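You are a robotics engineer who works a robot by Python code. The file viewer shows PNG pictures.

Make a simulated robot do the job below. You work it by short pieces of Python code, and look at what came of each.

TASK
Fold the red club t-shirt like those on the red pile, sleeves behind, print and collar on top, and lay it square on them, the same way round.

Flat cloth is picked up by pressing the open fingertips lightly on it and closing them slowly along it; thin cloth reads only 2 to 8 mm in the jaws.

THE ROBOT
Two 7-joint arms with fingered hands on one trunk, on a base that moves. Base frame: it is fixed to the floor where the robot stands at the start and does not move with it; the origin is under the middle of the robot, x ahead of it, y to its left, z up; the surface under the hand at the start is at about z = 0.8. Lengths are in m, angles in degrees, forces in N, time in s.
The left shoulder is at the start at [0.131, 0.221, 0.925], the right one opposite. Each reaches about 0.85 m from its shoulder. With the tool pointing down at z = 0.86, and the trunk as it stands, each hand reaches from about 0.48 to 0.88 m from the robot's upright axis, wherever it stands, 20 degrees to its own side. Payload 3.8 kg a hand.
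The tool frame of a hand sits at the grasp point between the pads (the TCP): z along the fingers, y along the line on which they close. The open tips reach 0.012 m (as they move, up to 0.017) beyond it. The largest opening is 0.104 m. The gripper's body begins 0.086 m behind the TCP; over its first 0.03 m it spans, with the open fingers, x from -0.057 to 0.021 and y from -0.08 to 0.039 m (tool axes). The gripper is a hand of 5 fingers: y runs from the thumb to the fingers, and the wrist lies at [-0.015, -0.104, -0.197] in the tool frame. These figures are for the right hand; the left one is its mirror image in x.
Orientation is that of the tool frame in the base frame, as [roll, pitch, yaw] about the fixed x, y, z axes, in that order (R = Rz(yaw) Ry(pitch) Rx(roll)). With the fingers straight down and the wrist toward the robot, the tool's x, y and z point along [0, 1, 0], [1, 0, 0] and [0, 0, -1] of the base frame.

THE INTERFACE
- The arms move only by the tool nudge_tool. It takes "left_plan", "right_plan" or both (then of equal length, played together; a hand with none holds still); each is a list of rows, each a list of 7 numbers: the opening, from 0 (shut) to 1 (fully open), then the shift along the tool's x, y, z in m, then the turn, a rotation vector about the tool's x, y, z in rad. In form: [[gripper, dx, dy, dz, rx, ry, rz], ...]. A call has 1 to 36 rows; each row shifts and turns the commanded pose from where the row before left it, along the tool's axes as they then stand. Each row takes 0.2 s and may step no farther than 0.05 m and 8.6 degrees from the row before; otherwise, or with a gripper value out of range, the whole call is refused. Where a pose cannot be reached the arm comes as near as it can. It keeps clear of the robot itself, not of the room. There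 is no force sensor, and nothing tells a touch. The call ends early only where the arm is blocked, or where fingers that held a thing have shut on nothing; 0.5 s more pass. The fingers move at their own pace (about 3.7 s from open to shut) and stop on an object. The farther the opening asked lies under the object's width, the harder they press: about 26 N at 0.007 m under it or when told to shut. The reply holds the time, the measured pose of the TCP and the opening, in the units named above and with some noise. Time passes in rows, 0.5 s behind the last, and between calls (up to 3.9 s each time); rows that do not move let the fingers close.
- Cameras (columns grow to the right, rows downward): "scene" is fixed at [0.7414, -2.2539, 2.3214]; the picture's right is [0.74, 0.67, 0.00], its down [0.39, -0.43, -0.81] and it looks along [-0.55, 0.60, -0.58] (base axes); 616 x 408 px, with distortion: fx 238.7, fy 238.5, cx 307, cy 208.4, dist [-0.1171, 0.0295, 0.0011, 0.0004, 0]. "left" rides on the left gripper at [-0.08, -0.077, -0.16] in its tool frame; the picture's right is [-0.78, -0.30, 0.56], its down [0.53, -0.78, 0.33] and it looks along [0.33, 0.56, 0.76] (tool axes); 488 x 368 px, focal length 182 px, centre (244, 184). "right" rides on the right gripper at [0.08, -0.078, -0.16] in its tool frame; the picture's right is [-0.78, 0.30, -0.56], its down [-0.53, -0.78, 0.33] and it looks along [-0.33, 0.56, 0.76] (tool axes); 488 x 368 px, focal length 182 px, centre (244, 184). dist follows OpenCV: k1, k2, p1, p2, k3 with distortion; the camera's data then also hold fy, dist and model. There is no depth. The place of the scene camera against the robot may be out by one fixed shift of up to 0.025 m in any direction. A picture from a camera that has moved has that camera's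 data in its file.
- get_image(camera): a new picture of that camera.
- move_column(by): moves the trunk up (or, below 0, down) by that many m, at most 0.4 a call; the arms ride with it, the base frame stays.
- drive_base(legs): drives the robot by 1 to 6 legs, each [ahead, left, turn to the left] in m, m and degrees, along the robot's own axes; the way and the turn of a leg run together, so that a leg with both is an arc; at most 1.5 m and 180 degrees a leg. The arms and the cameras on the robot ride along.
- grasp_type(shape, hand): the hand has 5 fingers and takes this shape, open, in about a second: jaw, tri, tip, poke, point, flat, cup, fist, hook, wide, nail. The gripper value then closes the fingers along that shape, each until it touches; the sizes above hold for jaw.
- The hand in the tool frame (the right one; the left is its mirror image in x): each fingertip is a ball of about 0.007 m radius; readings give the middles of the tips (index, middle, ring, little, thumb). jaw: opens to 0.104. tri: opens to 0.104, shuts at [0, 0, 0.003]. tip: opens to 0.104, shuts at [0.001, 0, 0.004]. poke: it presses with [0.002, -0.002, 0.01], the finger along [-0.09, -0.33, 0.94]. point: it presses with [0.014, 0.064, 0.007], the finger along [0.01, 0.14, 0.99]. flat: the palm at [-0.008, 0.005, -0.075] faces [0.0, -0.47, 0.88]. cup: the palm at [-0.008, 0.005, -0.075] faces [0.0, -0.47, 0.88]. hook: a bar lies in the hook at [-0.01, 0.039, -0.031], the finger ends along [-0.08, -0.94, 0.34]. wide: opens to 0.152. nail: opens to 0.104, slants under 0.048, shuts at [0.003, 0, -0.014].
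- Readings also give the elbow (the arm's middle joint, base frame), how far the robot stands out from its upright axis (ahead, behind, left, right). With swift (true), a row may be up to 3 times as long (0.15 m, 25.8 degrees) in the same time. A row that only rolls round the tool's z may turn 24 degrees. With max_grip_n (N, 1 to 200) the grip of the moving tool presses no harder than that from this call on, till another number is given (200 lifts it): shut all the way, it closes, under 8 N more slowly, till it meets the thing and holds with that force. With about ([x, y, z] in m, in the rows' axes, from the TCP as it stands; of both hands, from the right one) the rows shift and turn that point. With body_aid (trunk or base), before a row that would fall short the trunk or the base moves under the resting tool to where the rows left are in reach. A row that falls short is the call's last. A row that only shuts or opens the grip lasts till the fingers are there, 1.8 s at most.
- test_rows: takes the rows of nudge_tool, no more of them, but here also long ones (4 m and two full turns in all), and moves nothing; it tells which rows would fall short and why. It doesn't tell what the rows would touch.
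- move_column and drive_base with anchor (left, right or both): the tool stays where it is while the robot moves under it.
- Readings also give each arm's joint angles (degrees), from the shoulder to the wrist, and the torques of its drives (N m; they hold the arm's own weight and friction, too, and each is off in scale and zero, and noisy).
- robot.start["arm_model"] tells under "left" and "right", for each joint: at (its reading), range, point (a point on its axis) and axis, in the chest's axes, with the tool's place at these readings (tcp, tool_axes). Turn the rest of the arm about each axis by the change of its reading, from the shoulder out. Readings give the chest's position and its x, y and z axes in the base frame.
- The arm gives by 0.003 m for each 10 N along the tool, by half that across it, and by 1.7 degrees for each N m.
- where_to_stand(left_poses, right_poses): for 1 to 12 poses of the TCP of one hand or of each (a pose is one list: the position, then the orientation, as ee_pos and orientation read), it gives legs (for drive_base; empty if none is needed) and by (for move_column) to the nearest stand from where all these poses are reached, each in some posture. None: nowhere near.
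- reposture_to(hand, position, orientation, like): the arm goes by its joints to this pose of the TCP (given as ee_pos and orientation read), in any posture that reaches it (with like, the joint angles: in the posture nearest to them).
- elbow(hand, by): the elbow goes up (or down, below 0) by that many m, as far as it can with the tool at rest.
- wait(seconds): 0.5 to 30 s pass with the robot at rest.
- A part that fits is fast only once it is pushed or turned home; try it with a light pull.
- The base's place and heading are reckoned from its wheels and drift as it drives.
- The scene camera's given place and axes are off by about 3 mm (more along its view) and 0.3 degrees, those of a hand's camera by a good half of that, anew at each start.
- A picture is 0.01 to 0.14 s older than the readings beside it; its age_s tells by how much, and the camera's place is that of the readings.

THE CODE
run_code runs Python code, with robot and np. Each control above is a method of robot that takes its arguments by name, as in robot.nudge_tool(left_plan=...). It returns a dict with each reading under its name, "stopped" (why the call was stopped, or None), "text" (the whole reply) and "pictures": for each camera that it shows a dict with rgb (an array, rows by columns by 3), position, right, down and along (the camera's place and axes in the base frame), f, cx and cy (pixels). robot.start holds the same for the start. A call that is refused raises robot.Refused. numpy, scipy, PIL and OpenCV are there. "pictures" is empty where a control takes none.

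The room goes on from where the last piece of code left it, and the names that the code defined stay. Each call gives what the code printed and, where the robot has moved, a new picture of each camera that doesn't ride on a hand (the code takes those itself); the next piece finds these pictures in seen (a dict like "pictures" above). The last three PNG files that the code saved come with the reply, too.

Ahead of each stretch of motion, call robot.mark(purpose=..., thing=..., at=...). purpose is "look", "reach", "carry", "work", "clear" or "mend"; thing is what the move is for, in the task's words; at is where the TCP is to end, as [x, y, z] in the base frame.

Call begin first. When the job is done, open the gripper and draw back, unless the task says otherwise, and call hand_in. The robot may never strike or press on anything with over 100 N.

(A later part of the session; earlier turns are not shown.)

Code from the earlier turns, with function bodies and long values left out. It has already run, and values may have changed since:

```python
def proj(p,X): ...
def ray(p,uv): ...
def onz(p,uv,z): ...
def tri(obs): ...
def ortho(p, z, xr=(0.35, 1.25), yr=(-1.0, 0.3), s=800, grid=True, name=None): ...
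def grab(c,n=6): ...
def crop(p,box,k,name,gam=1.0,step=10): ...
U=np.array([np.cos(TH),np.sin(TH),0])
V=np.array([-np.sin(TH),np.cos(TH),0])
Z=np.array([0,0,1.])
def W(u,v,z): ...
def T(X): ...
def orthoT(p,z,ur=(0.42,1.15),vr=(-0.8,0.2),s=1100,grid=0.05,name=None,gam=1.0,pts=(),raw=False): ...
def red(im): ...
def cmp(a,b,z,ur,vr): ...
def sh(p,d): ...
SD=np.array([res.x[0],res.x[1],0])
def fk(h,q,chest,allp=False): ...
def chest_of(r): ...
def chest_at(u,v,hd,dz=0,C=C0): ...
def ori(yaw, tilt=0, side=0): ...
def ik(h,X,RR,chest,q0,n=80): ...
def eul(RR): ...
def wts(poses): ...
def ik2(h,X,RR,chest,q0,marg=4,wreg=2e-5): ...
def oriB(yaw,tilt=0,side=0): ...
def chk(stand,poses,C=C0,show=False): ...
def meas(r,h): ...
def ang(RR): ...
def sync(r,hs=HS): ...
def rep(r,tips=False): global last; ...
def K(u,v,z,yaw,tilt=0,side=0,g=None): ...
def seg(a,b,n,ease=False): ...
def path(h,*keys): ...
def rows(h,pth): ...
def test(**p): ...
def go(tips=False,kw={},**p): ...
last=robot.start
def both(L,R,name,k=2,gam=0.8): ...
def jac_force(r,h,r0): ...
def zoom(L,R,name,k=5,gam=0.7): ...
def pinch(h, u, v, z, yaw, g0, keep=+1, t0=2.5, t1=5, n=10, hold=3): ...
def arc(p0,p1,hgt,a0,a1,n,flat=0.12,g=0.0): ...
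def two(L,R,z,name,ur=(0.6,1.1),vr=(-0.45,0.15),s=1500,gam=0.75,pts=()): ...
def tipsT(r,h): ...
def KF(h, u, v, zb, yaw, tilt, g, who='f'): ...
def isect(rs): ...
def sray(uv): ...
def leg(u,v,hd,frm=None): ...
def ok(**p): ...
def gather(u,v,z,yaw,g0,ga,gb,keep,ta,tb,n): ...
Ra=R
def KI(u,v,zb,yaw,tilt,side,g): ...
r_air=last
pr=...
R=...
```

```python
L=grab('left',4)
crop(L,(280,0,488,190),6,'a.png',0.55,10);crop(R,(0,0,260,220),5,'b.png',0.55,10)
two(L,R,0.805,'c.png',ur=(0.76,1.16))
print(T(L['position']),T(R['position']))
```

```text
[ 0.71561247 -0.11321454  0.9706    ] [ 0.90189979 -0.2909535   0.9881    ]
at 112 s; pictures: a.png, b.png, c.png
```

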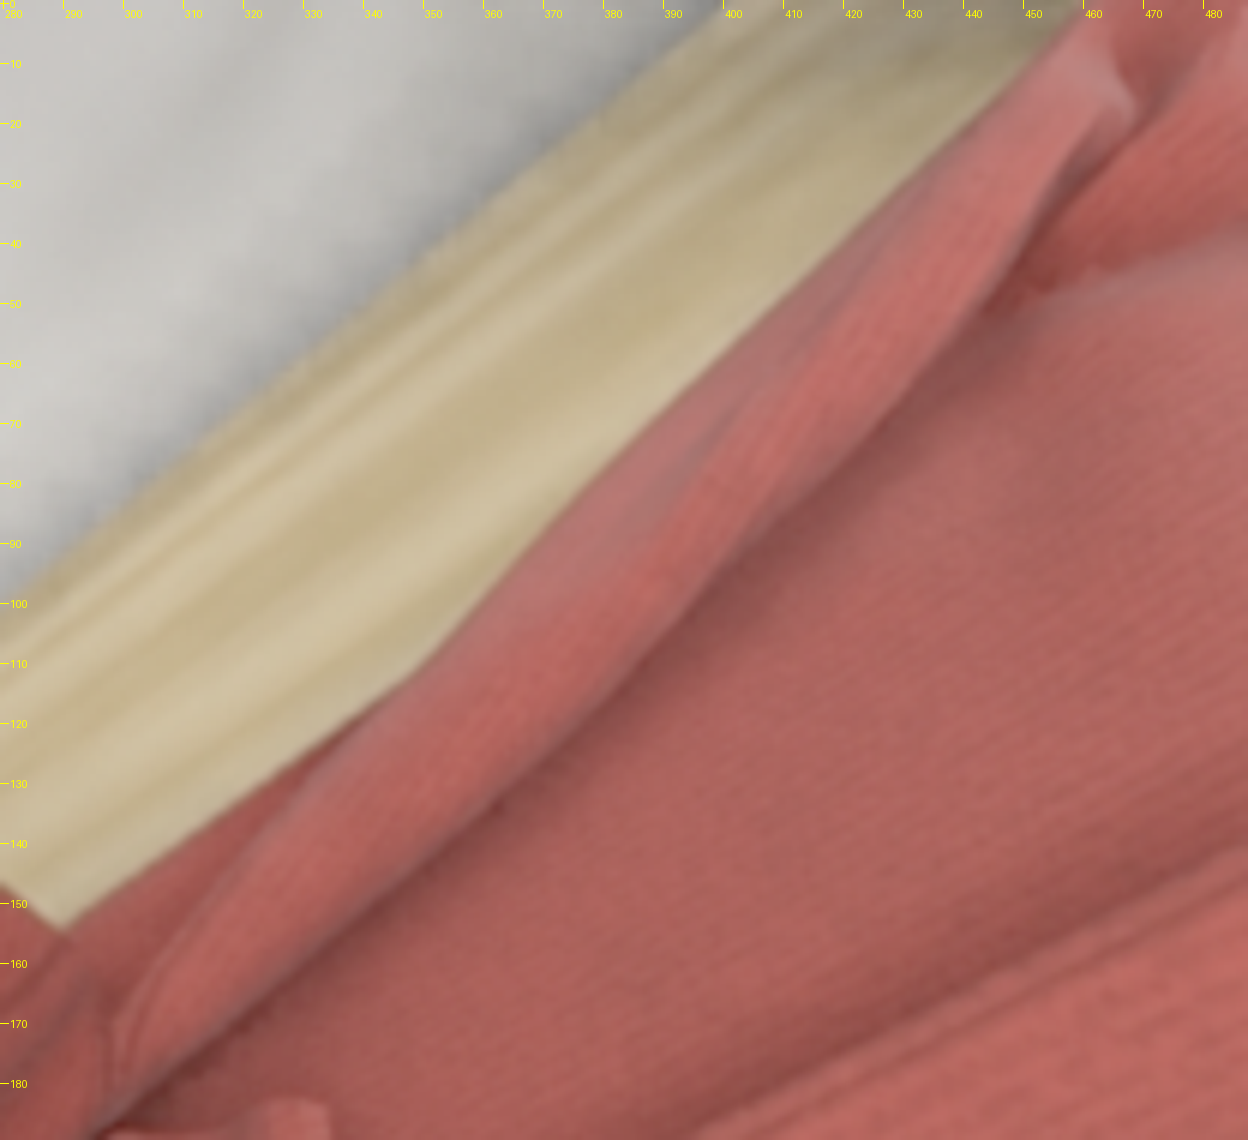

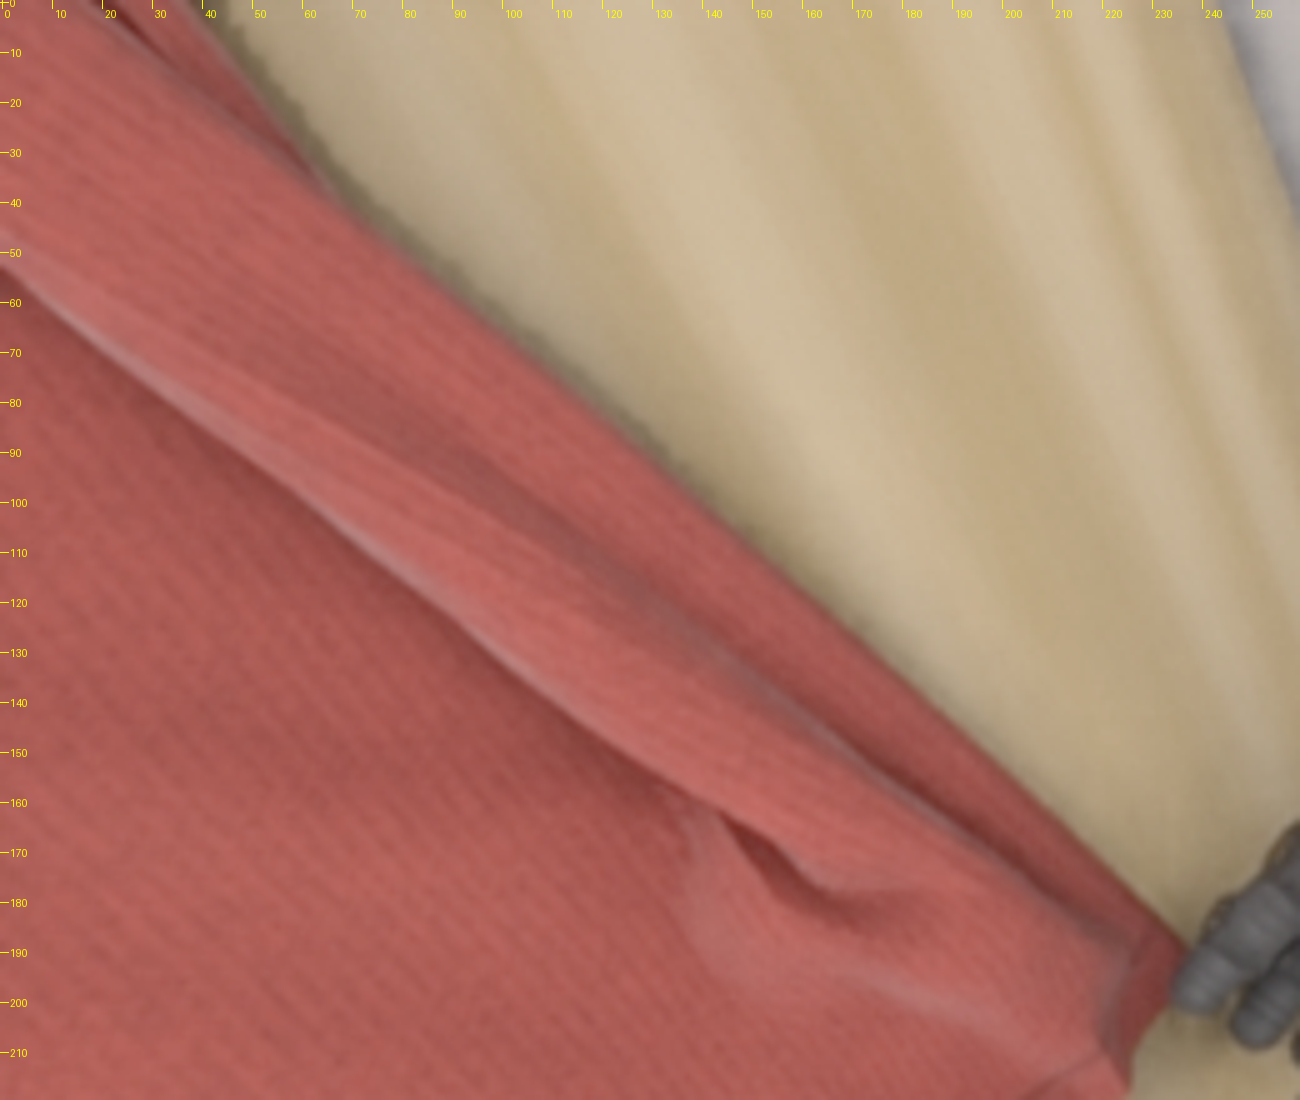

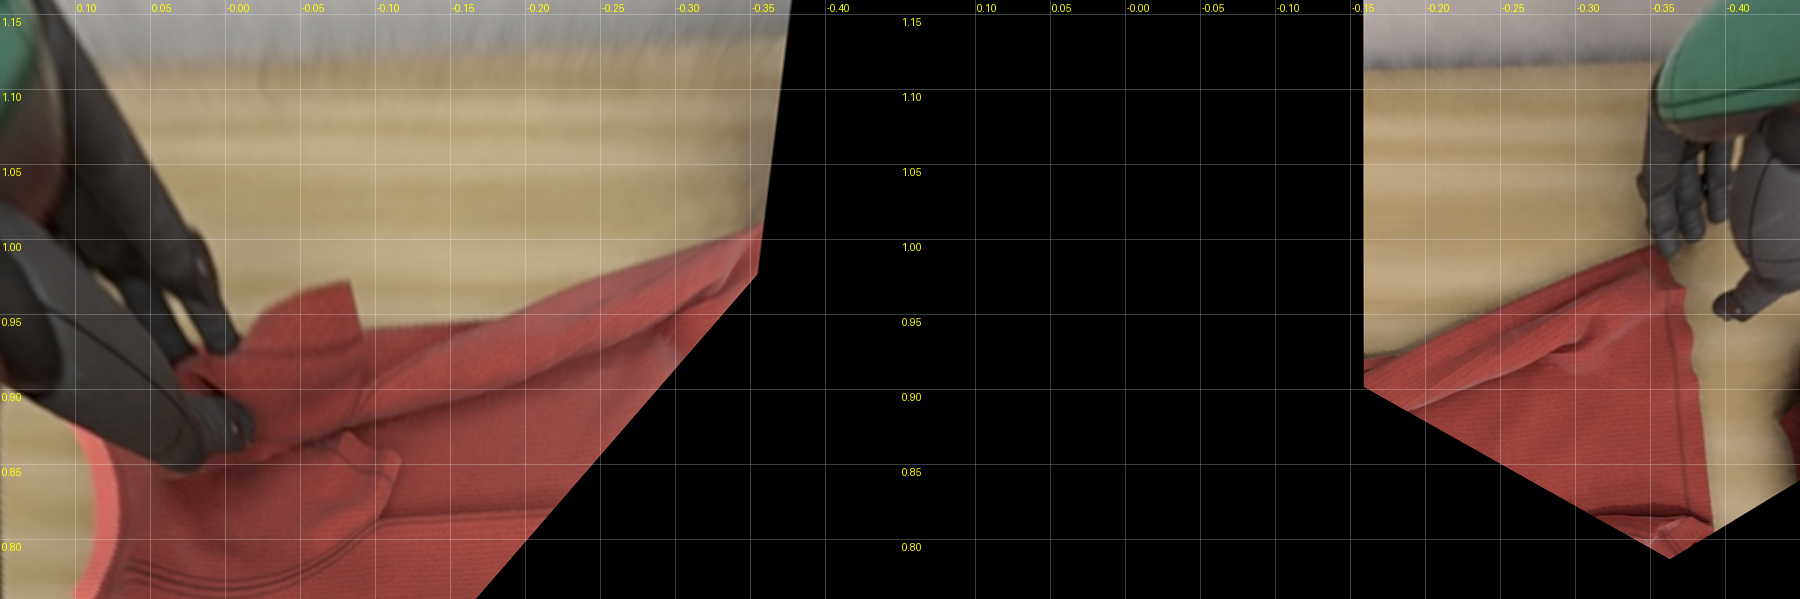

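```python
pr=path('right',(K(0.976,-0.368,0.842,23,-12,-7,g=0.35),3),(K(0.978,-0.342,0.840,12,2.5,0,g=0.32),4))
if ok(right=pr):
    go(right=pr,tips=True)
    R=grab('right',4);crop(R,(120,100,320,300),5,'b.png',0.5,10);orthoT(R,0.811,(0.86,1.06),(-0.42,-0.18),4000,grid=0.02,gam=0.55,name='a.png',pts=tipsT(last,'right'))
    print(T(R['position']))
```

```text
t 114.1 stopped None base [ 0.218 -0.291] 25.4 chest [ 0.305 -0.249  0.941] [-0.04, 0.416]
  left [ 0.8365 -0.0284  0.8424] [ 1.8 18.   0.1] err [ 0.5 -0.4  0.4] w 0.0015 q [128.0, 31.0, -92.0, 101.0, 56.0, -57.0, 59.0] tq [17.19, -0.62, 8.98, -1.07, -0.79, 0.4, 0.0]
     tips [[-0.0101, 0.0132, 0.0047], [0.0115, 0.004, 0.0019], [0.0271, 0.0033, -0.0002], [0.0416, 0.0048, -0.0118], [-0.0044, 0.0015, 0.0001]]
  right [ 0.9782 -0.3416  0.84  ] [11.8  2.7 -0. ] err [0.2 0.4 0. ] w 0.0339 q [123.0, 70.0, -82.0, 98.0, 68.0, -75.0, 42.0] tq [12.35, -0.6, 8.58, -0.82, -0.49, 0.72, 0.1]
     tips [[0.0063, 0.0234, 0.0038], [-0.0106, 0.024, 0.0039], [-0.0266, 0.0233, 0.0], [-0.0426, 0.0255, -0.0119], [0.0002, -0.0248, 0.003]]
[ 0.87860231 -0.28053105  0.997     ]
at 114 s; pictures: scene, b.png, a.png
```

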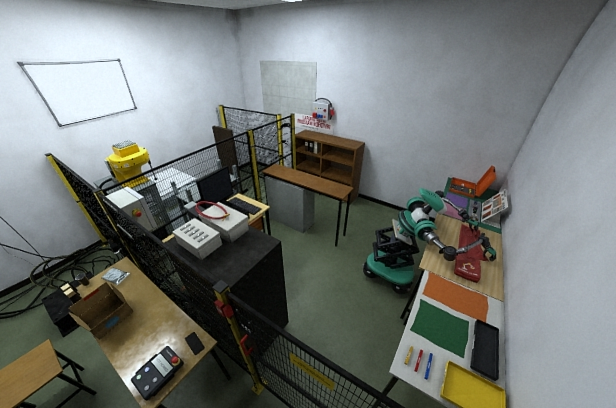

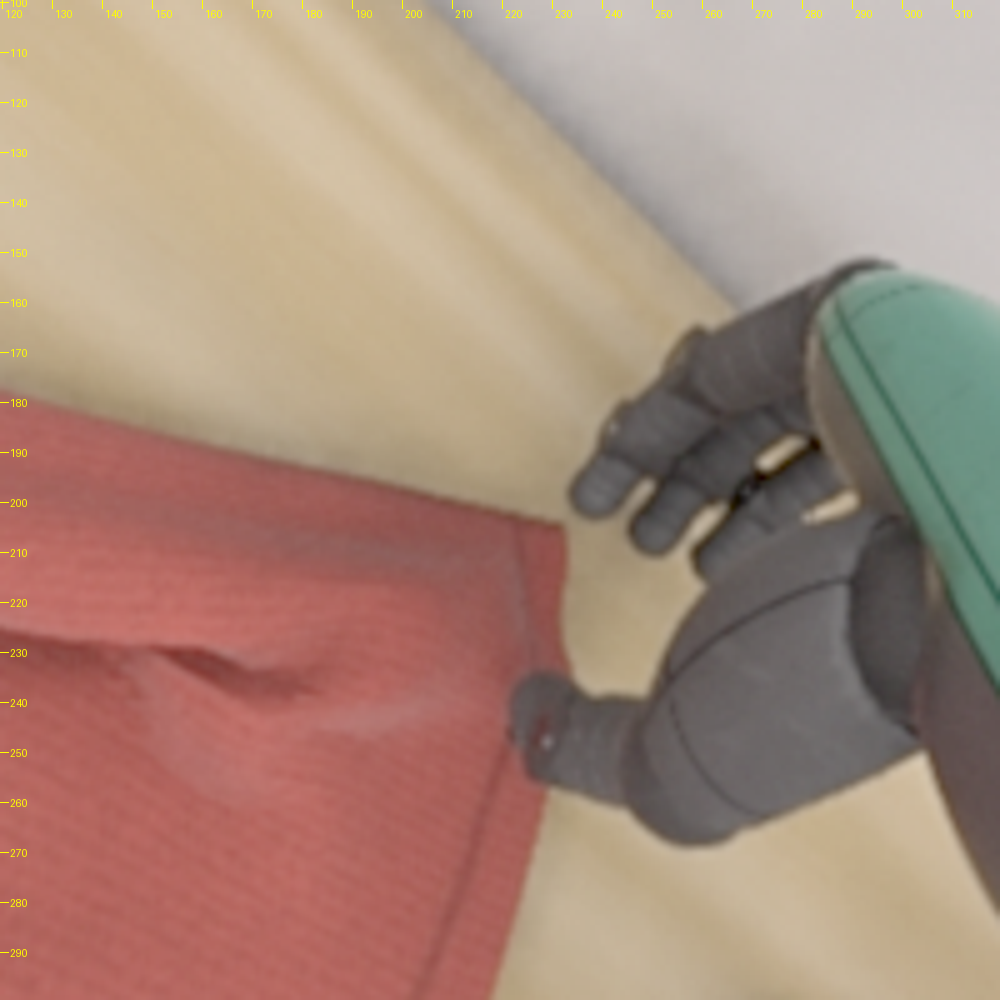

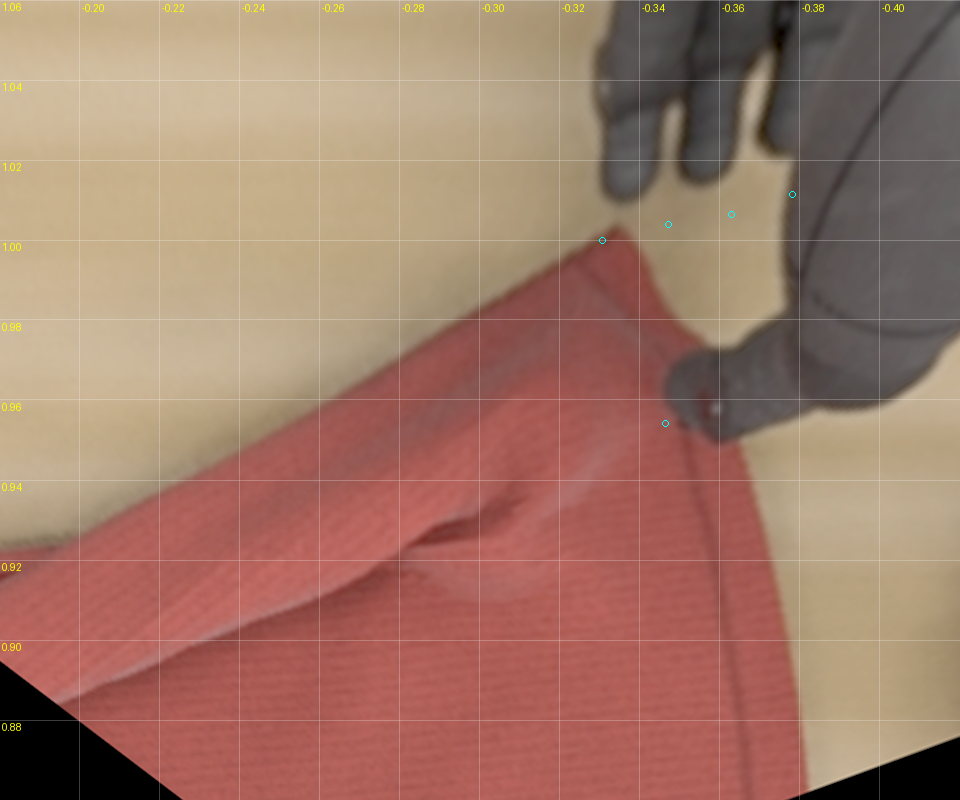

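```python
yw=28;g0=0.37;cu,cv=0.979,-0.328
r_air=last
pr=path('right',(K(cu,cv,0.830,yw,1.5,g=g0),3),(K(cu,cv,0.8150,yw,1.5),3))
for i in range(1,8):
    s=i/7; g=g0+(0.17-g0)*s; d=-1.15*(g0-g)*0.052
    pr.append(K(cu+d*np.cos(np.radians(yw)),cv+d*np.sin(np.radians(yw)),0.8150-0.0015*s,yw,1.5+3*s,g=g))
if ok(right=pr):
    go(right=pr,tips=True,kw=dict(max_grip_n=7));print(jac_force(last,'right',r_air))
    R=grab('right',3);crop(R,(120,100,320,300),5,'b.png',0.5,10)
```

```text
t 117.2 stopped None base [ 0.218 -0.291] 25.4 chest [ 0.304 -0.25   0.941] [-0.04, 0.416]
  left [ 0.8361 -0.0285  0.8426] [ 1.8 18.   0.1] err [ 0.1 -0.5  0.6] w 0.0015 q [128.0, 31.0, -92.0, 101.0, 56.0, -57.0, 59.0] tq [17.04, -0.23, 9.04, -1.12, -0.76, 0.44, 0.0]
     tips [[-0.0101, 0.0132, 0.0047], [0.0115, 0.004, 0.0019], [0.0271, 0.0033, -0.0002], [0.0416, 0.0048, -0.0118], [-0.0044, 0.0015, 0.0001]]
  right [ 0.9677 -0.3327  0.8157] [28.   4.4 -0.1] err [-0.8  0.9  2.2] w 0.0159 q [121.0, 74.0, -83.0, 100.0, 76.0, -64.0, 26.0] tq [9.56, -0.2, 7.11, -1.09, -0.15, 0.62, -0.02]
     tips [[0.0061, 0.0124, 0.0035], [-0.011, 0.0149, 0.003], [-0.0266, 0.0123, -0.0001], [-0.0438, 0.0136, -0.0123], [0.0013, -0.0073, 0.0007]]
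[ 0.9 -0.1 -4.4]
at 117 s; pictures: scene, b.png
```

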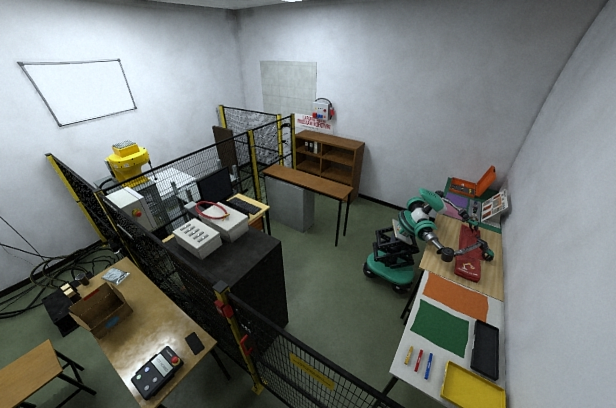

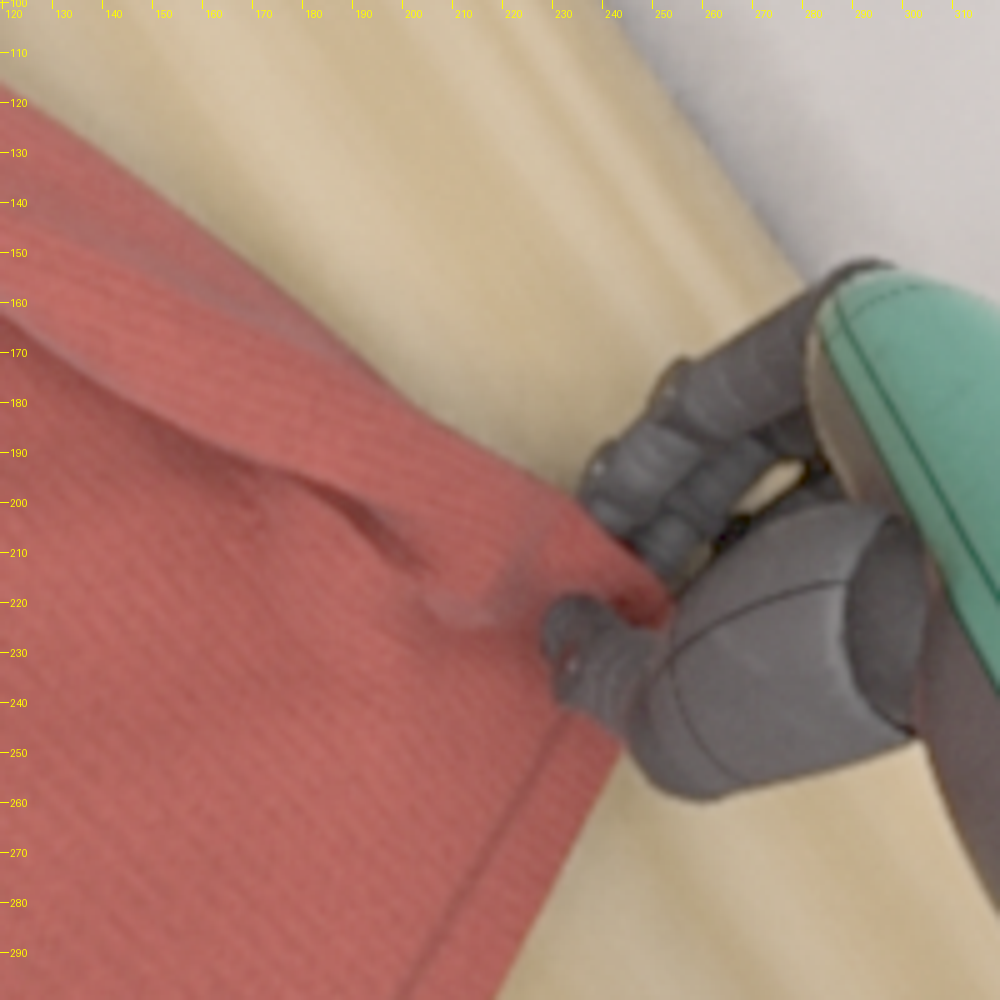

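```python
pr=path('right',(K(0.9645,-0.3357,0.8135,28,7,g=0.0),4));pr+=[pr[-1]]*3
go(right=pr,tips=True,kw=dict(max_grip_n=14))
L=grab('left',2);R=grab('right',2);zoom(L,R,'b.png',gam=0.55);two(L,R,0.812,'a.png',ur=(0.66,1.06))
Sc=sh(grab('scene',8),SD);orthoT(Sc,0.815,(0.62,1.1),(-0.5,0.2),1500,name='c.png',gam=0.7)
```

```text
t 119.2 stopped None base [ 0.218 -0.291] 25.4 chest [ 0.304 -0.25   0.941] [-0.04, 0.416]
  left [ 0.8362 -0.0284  0.8425] [ 1.8 18.   0.1] err [ 0.2 -0.4  0.5] w 0.0015 q [128.0, 31.0, -92.0, 101.0, 56.0, -57.0, 59.0] tq [17.03, -0.47, 8.96, -1.27, -0.76, 0.42, 0.01]
     tips [[-0.0101, 0.0132, 0.0047], [0.0115, 0.004, 0.0019], [0.0271, 0.0033, -0.0002], [0.0416, 0.0048, -0.0118], [-0.0044, 0.0015, 0.0001]]
  right [ 0.9643 -0.3344  0.8155] [28.1  6.8  0.2] err [-0.2  1.3  2. ] w 0.0072 q [120.0, 77.0, -83.0, 102.0, 75.0, -61.0, 27.0] tq [9.89, -0.43, 7.03, -0.76, -0.2, 0.28, 0.02]
     tips [[0.0053, 0.0108, 0.0035], [-0.0113, 0.0089, 0.0029], [-0.0272, 0.0056, -0.0004], [-0.0429, 0.0078, -0.012], [0.0012, -0.004, 0.0004]]
at 119 s; pictures: scene, b.png, a.png, c.png
```

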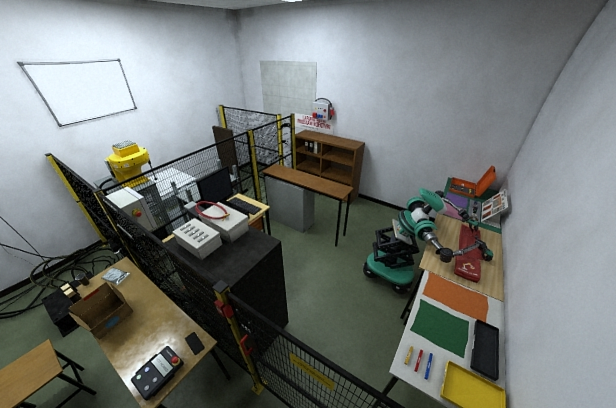

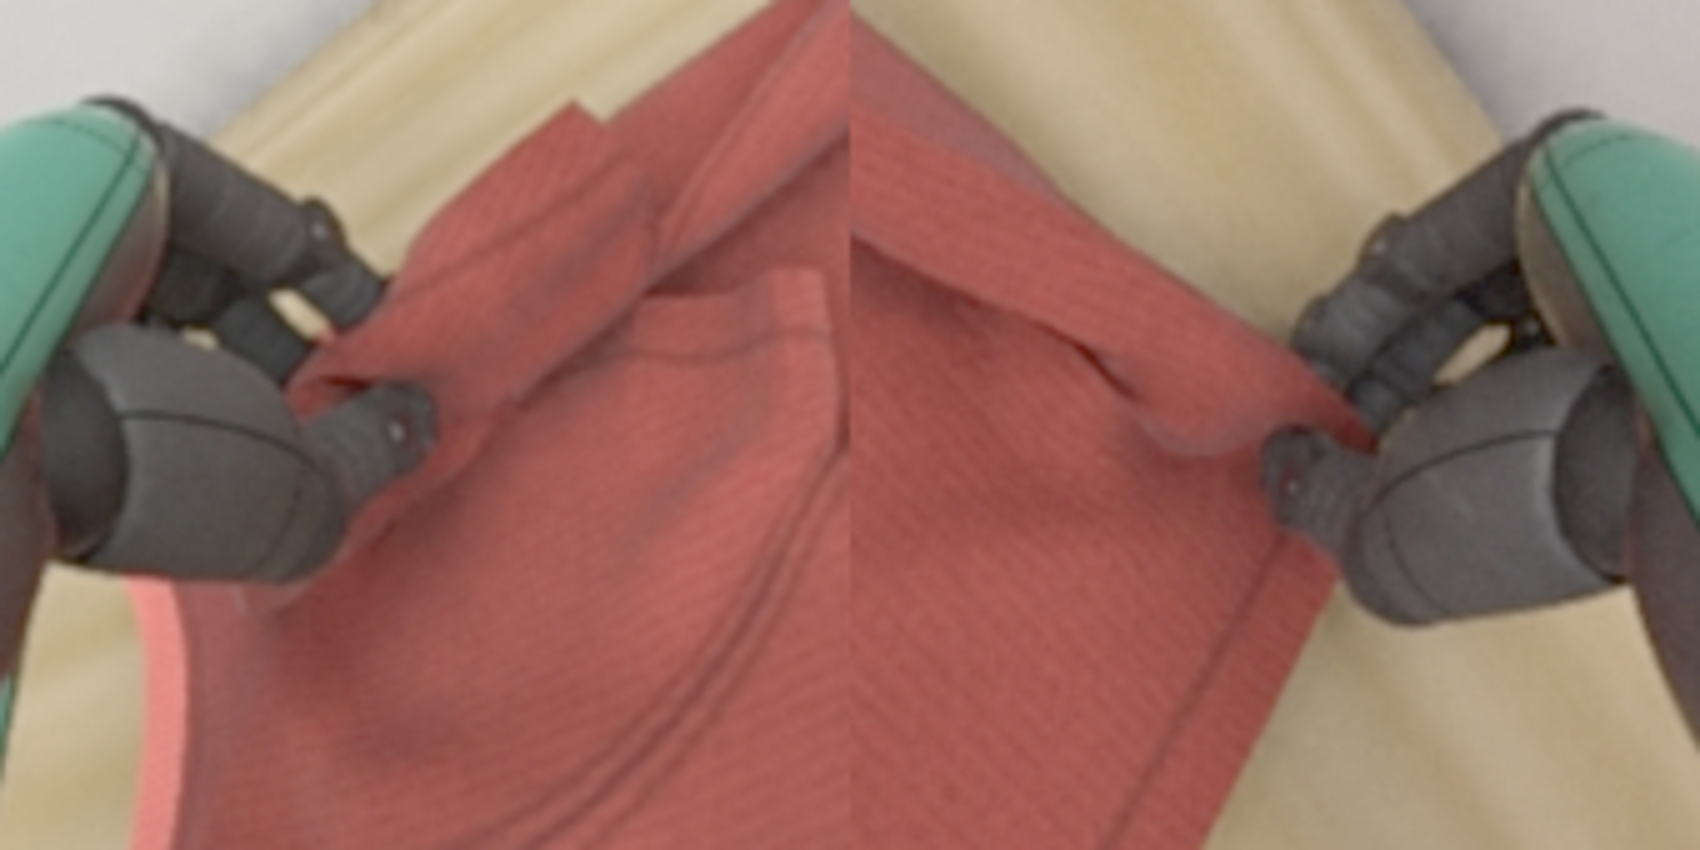

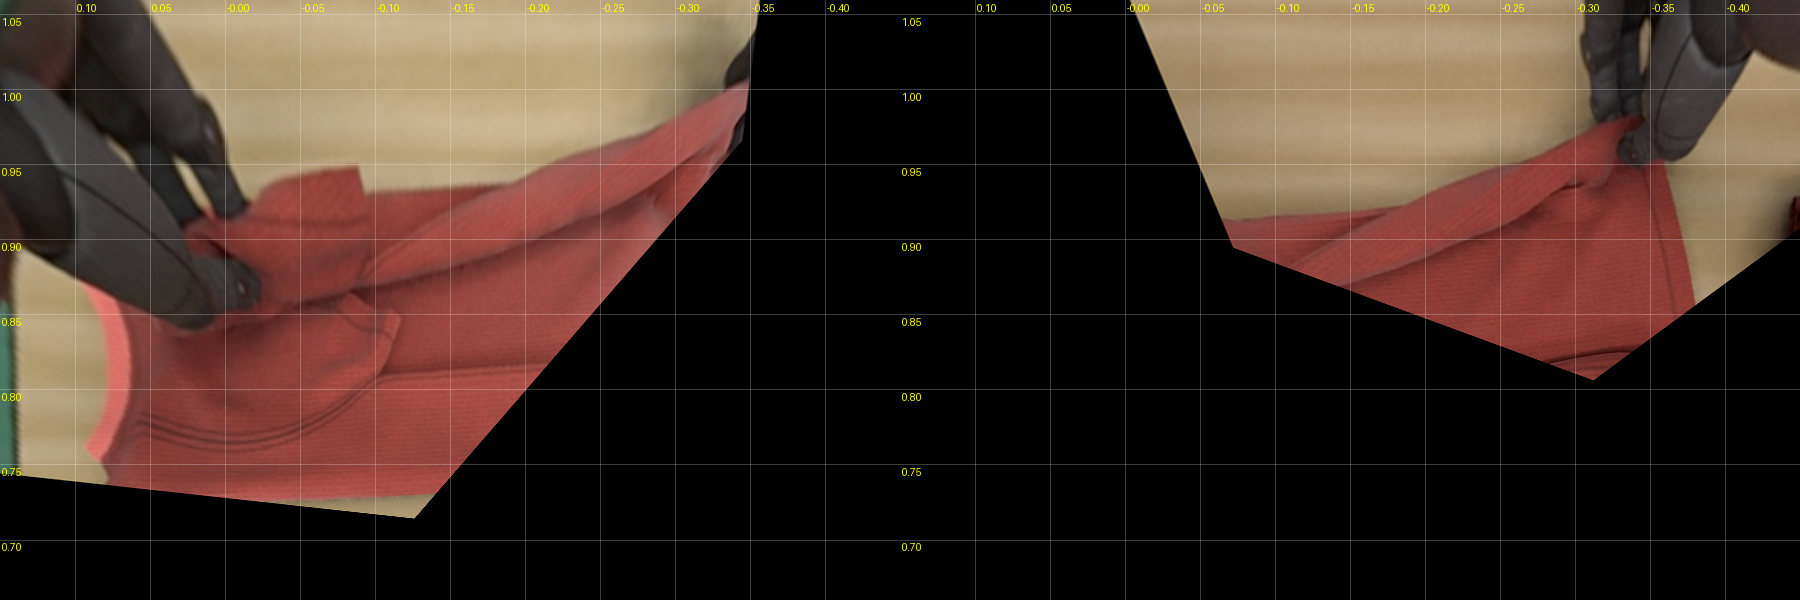

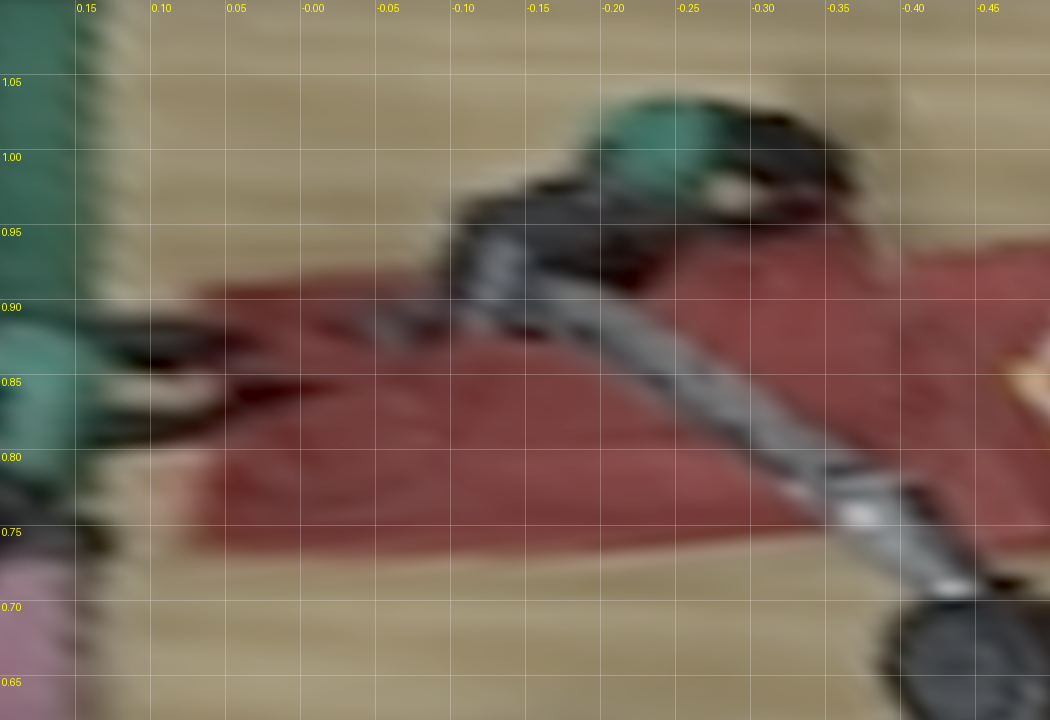

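```python
AR=arc((0.9645,-0.3357,0.8135),(0.903,-0.357,0.835),0.022,(28,7,0),(2,38,0),14)
AL=path('left',(K(0.838,-0.028,0.846,-14,32),14,1))
robot.mark(purpose='work',thing='fold the far side of the red club t-shirt behind',at=W(0.903,-0.357,0.835).tolist())
if ok(left=AL,right=AR):
    go(left=AL,right=AR)
    L=grab('left',3);R=grab('right',3);both(L,R,'c.png',gam=0.6);two(L,R,0.814,'a.png',ur=(0.66,1.06))
    Sc=sh(grab('scene',8),SD);orthoT(Sc,0.815,(0.62,1.1),(-0.5,0.2),1500,name='b.png',gam=0.7)
```

```text
t 122.5 stopped None base [ 0.218 -0.291] 25.4 chest [ 0.304 -0.25   0.941] [-0.04, 0.416]
  left [ 0.8385 -0.0285  0.8471] [-13.7  32.   -0.2] err [ 0.5 -0.5  1.1] w 0.0015 q [121.0, 41.0, -90.0, 106.0, 48.0, -34.0, 52.0] tq [16.07, -0.51, 9.37, -0.52, -0.53, 0.6, -0.02]
  right [ 0.9029 -0.3558  0.8348] [ 1.9 38.1  0.1] err [-0.1  1.2 -0.2] w 0.0066 q [112.0, 91.0, -86.0, 139.0, 16.0, -73.0, 85.0] tq [7.07, 1.16, 7.3, -0.64, -1.09, 0.04, 0.07]
at 123 s; pictures: scene, c.png, a.png, b.png
```

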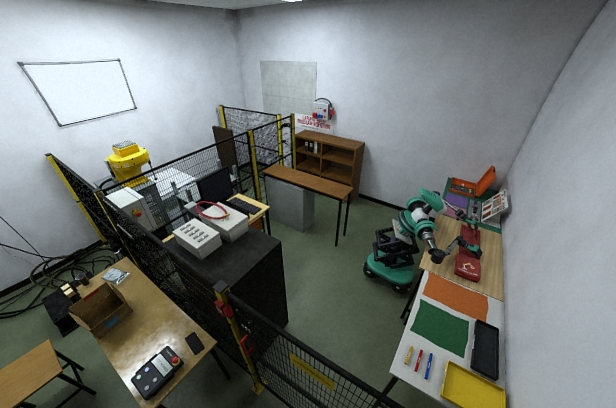

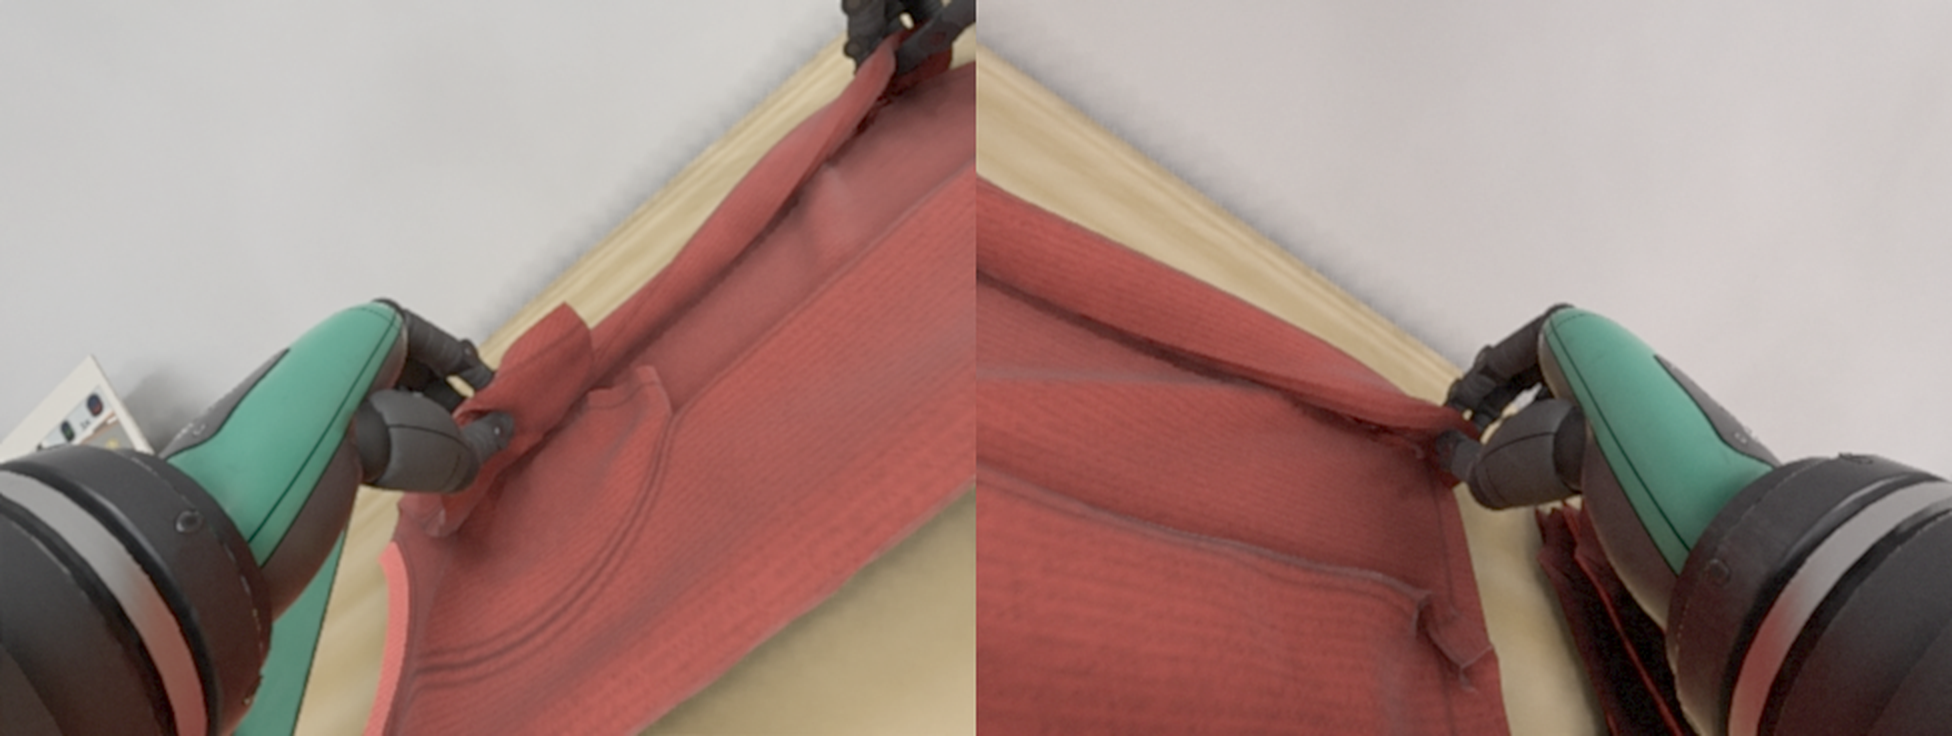

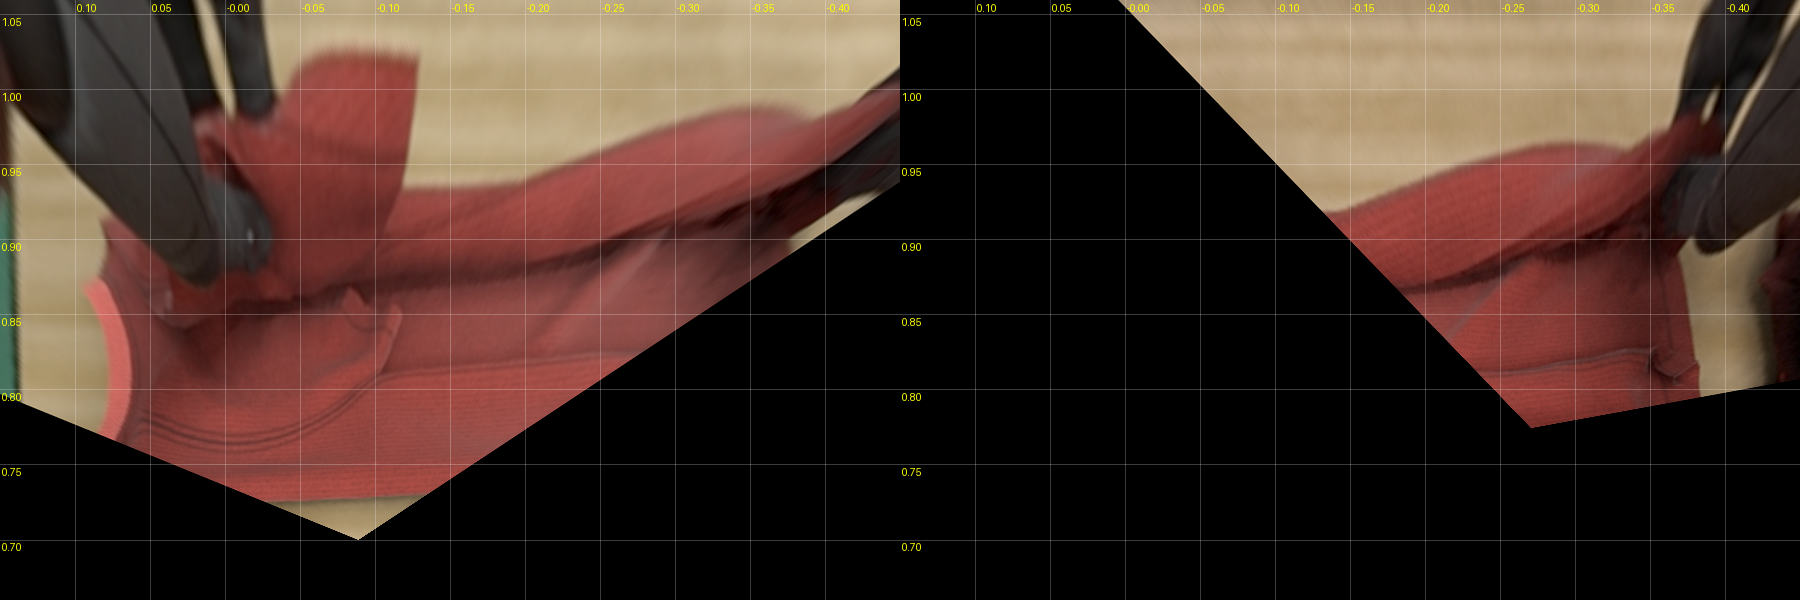

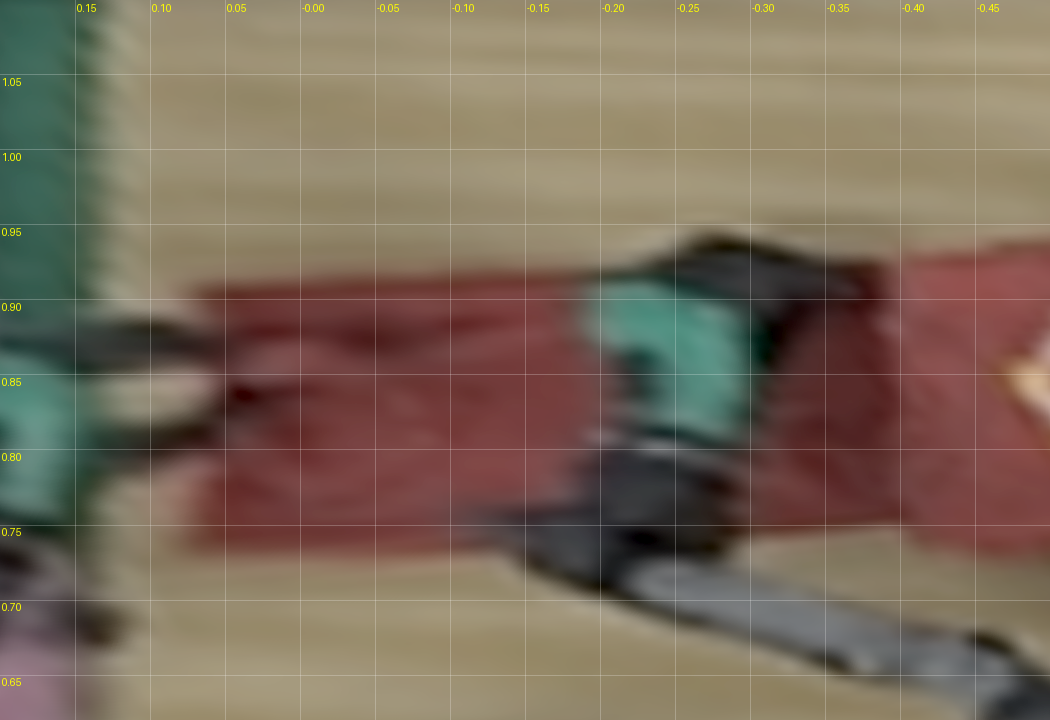

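```python
pl=path('left',(KF('left',0.852,-0.032,0.848,-14,0,0.42),8),(KF('left',0.80,-0.062,0.841,-14,-10,0.42),6),(KF('left',0.79,-0.06,0.90,-5,-5,0.42),4))
pr=path('right',(KF('right',0.930,-0.357,0.836,2,5,0.40),8),(KF('right',0.952,-0.345,0.866,5,-10,0.45),4),(KF('right',0.955,-0.295,0.862,8,-22,0.50),6))
robot.mark(purpose='work',thing='turn the far cuff and flap edge of the red club t-shirt inward',at=T(pr[-1][0])@np.array([U,V,Z]).tolist() if False else pr[-1][0].tolist())
if ok(left=pl,right=pr):
    go(left=pl,right=pr)
    L=grab('left',3);R=grab('right',3);both(L,R,'c.png',gam=0.6);two(L,R,0.816,'a.png',ur=(0.66,1.06))
    print(T(L['position']),T(R['position']))
```

```text
t 126.6 stopped None base [ 0.218 -0.291] 25.4 chest [ 0.305 -0.249  0.94 ] [-0.04, 0.416]
  left [ 0.7622 -0.0603  0.9068] [-4.9 -5.2  0. ] err [ 0.7 -0.3  0.3] w 0.0408 q [143.0, 25.0, -92.0, 92.0, 96.0, -74.0, 39.0] tq [16.32, -0.23, 7.95, -2.67, -0.39, 0.37, -0.05]
  right [ 0.9259 -0.2955  0.8769] [  8.  -22.2   0.1] err [ 0.1  1.1 -1.2] w 0.051 q [128.0, 52.0, -78.0, 78.0, 83.0, -102.0, 42.0] tq [15.1, -0.8, 7.43, -0.44, -0.3, 0.26, 0.09]
[ 0.69282579 -0.13533912  1.0732    ] [ 0.90344179 -0.21765164  1.0553    ]
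at 127 s; pictures: scene, c.png, a.png
```

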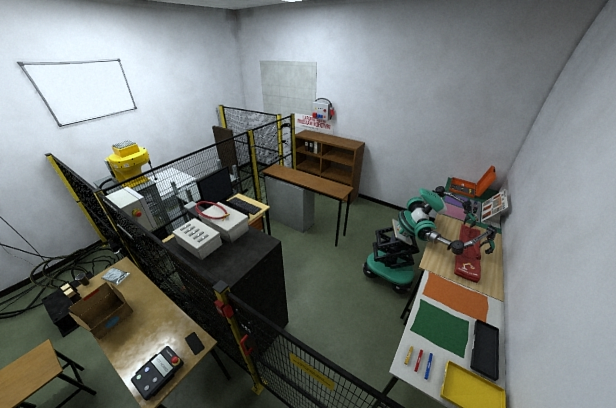

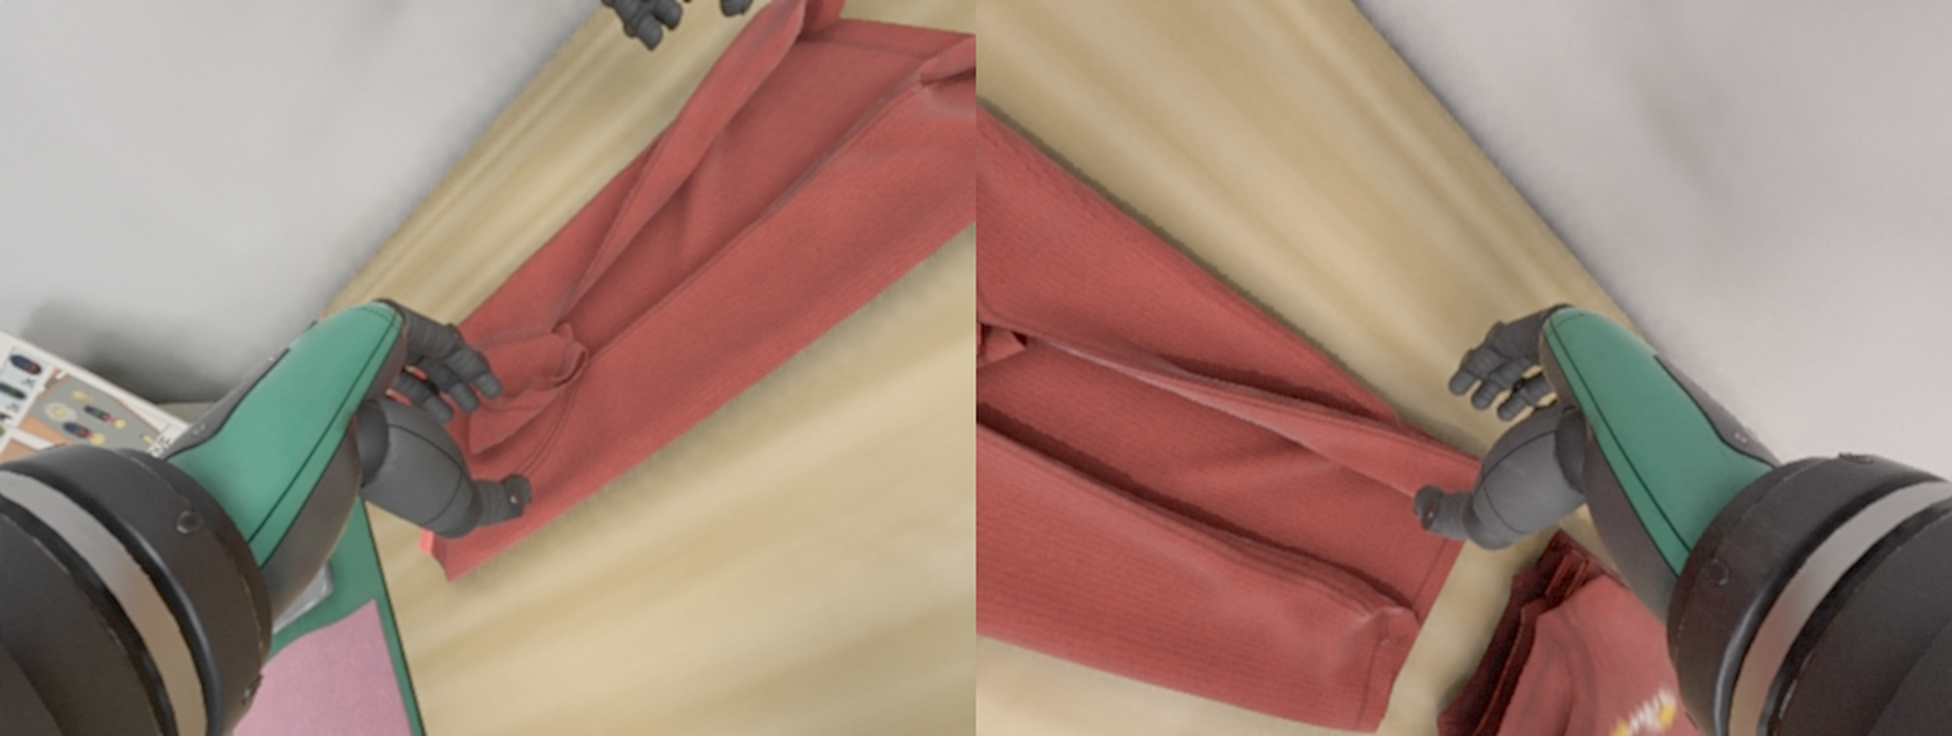

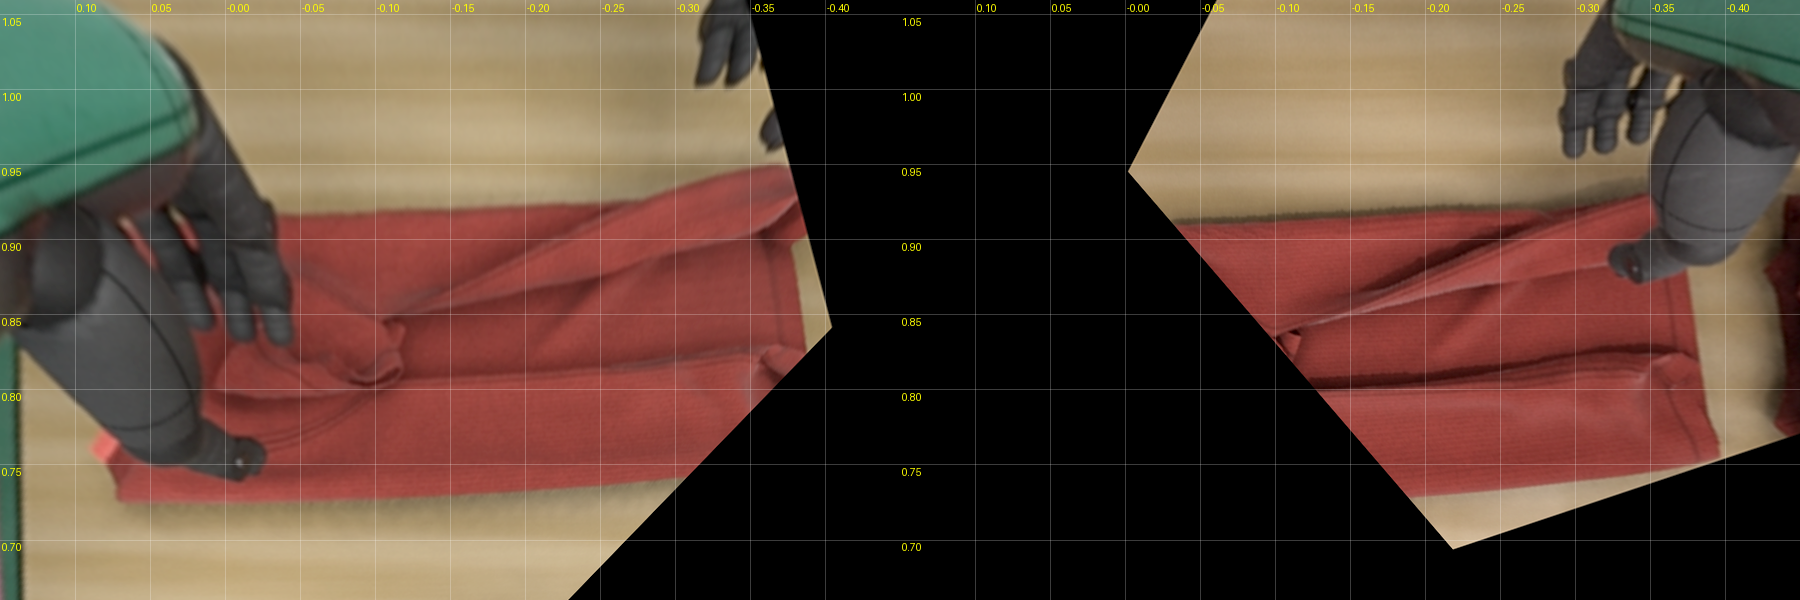

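```python
pr=path('right',(KF('right',0.942,-0.285,0.826,8,-22,0.50),4),(KF('right',0.895,-0.315,0.827,5,-22,0.50),6),(KF('right',0.862,-0.345,0.829,0,-22,0.50),5),(KF('right',0.835,-0.36,0.831,0,-22,0.50),3),(KF('right',0.825,-0.355,0.89,15,-10,0.50),4))
if ok(right=pr):
    go(right=pr)
    L=grab('left',3);R=grab('right',3);both(L,R,'c.png',gam=0.6);two(L,R,0.816,'a.png',ur=(0.66,1.06))
    Sc=sh(grab('scene',8),SD);orthoT(Sc,0.815,(0.62,1.1),(-0.5,0.2),1500,name='b.png',gam=0.7)
```

```text
t 131.4 stopped None base [ 0.218 -0.291] 25.4 chest [ 0.305 -0.249  0.94 ] [-0.04, 0.416]
  left [ 0.7617 -0.0608  0.9071] [-5.  -5.2  0.1] err [ 0.2 -0.7  0.6] w 0.0408 q [143.0, 25.0, -92.0, 92.0, 96.0, -74.0, 39.0] tq [16.17, 0.24, 7.9, -2.47, -0.44, 0.49, -0.01]
  right [ 0.7937 -0.3598  0.8991] [ 14.9 -10.1  -0.1] err [ 0.1  1.1 -0.6] w 0.051 q [129.0, 80.0, -68.0, 122.0, 89.0, -101.0, 50.0] tq [8.1, -1.65, 6.66, -2.62, -0.38, 0.34, 0.02]
at 131 s; pictures: scene, c.png, a.png, b.png
```

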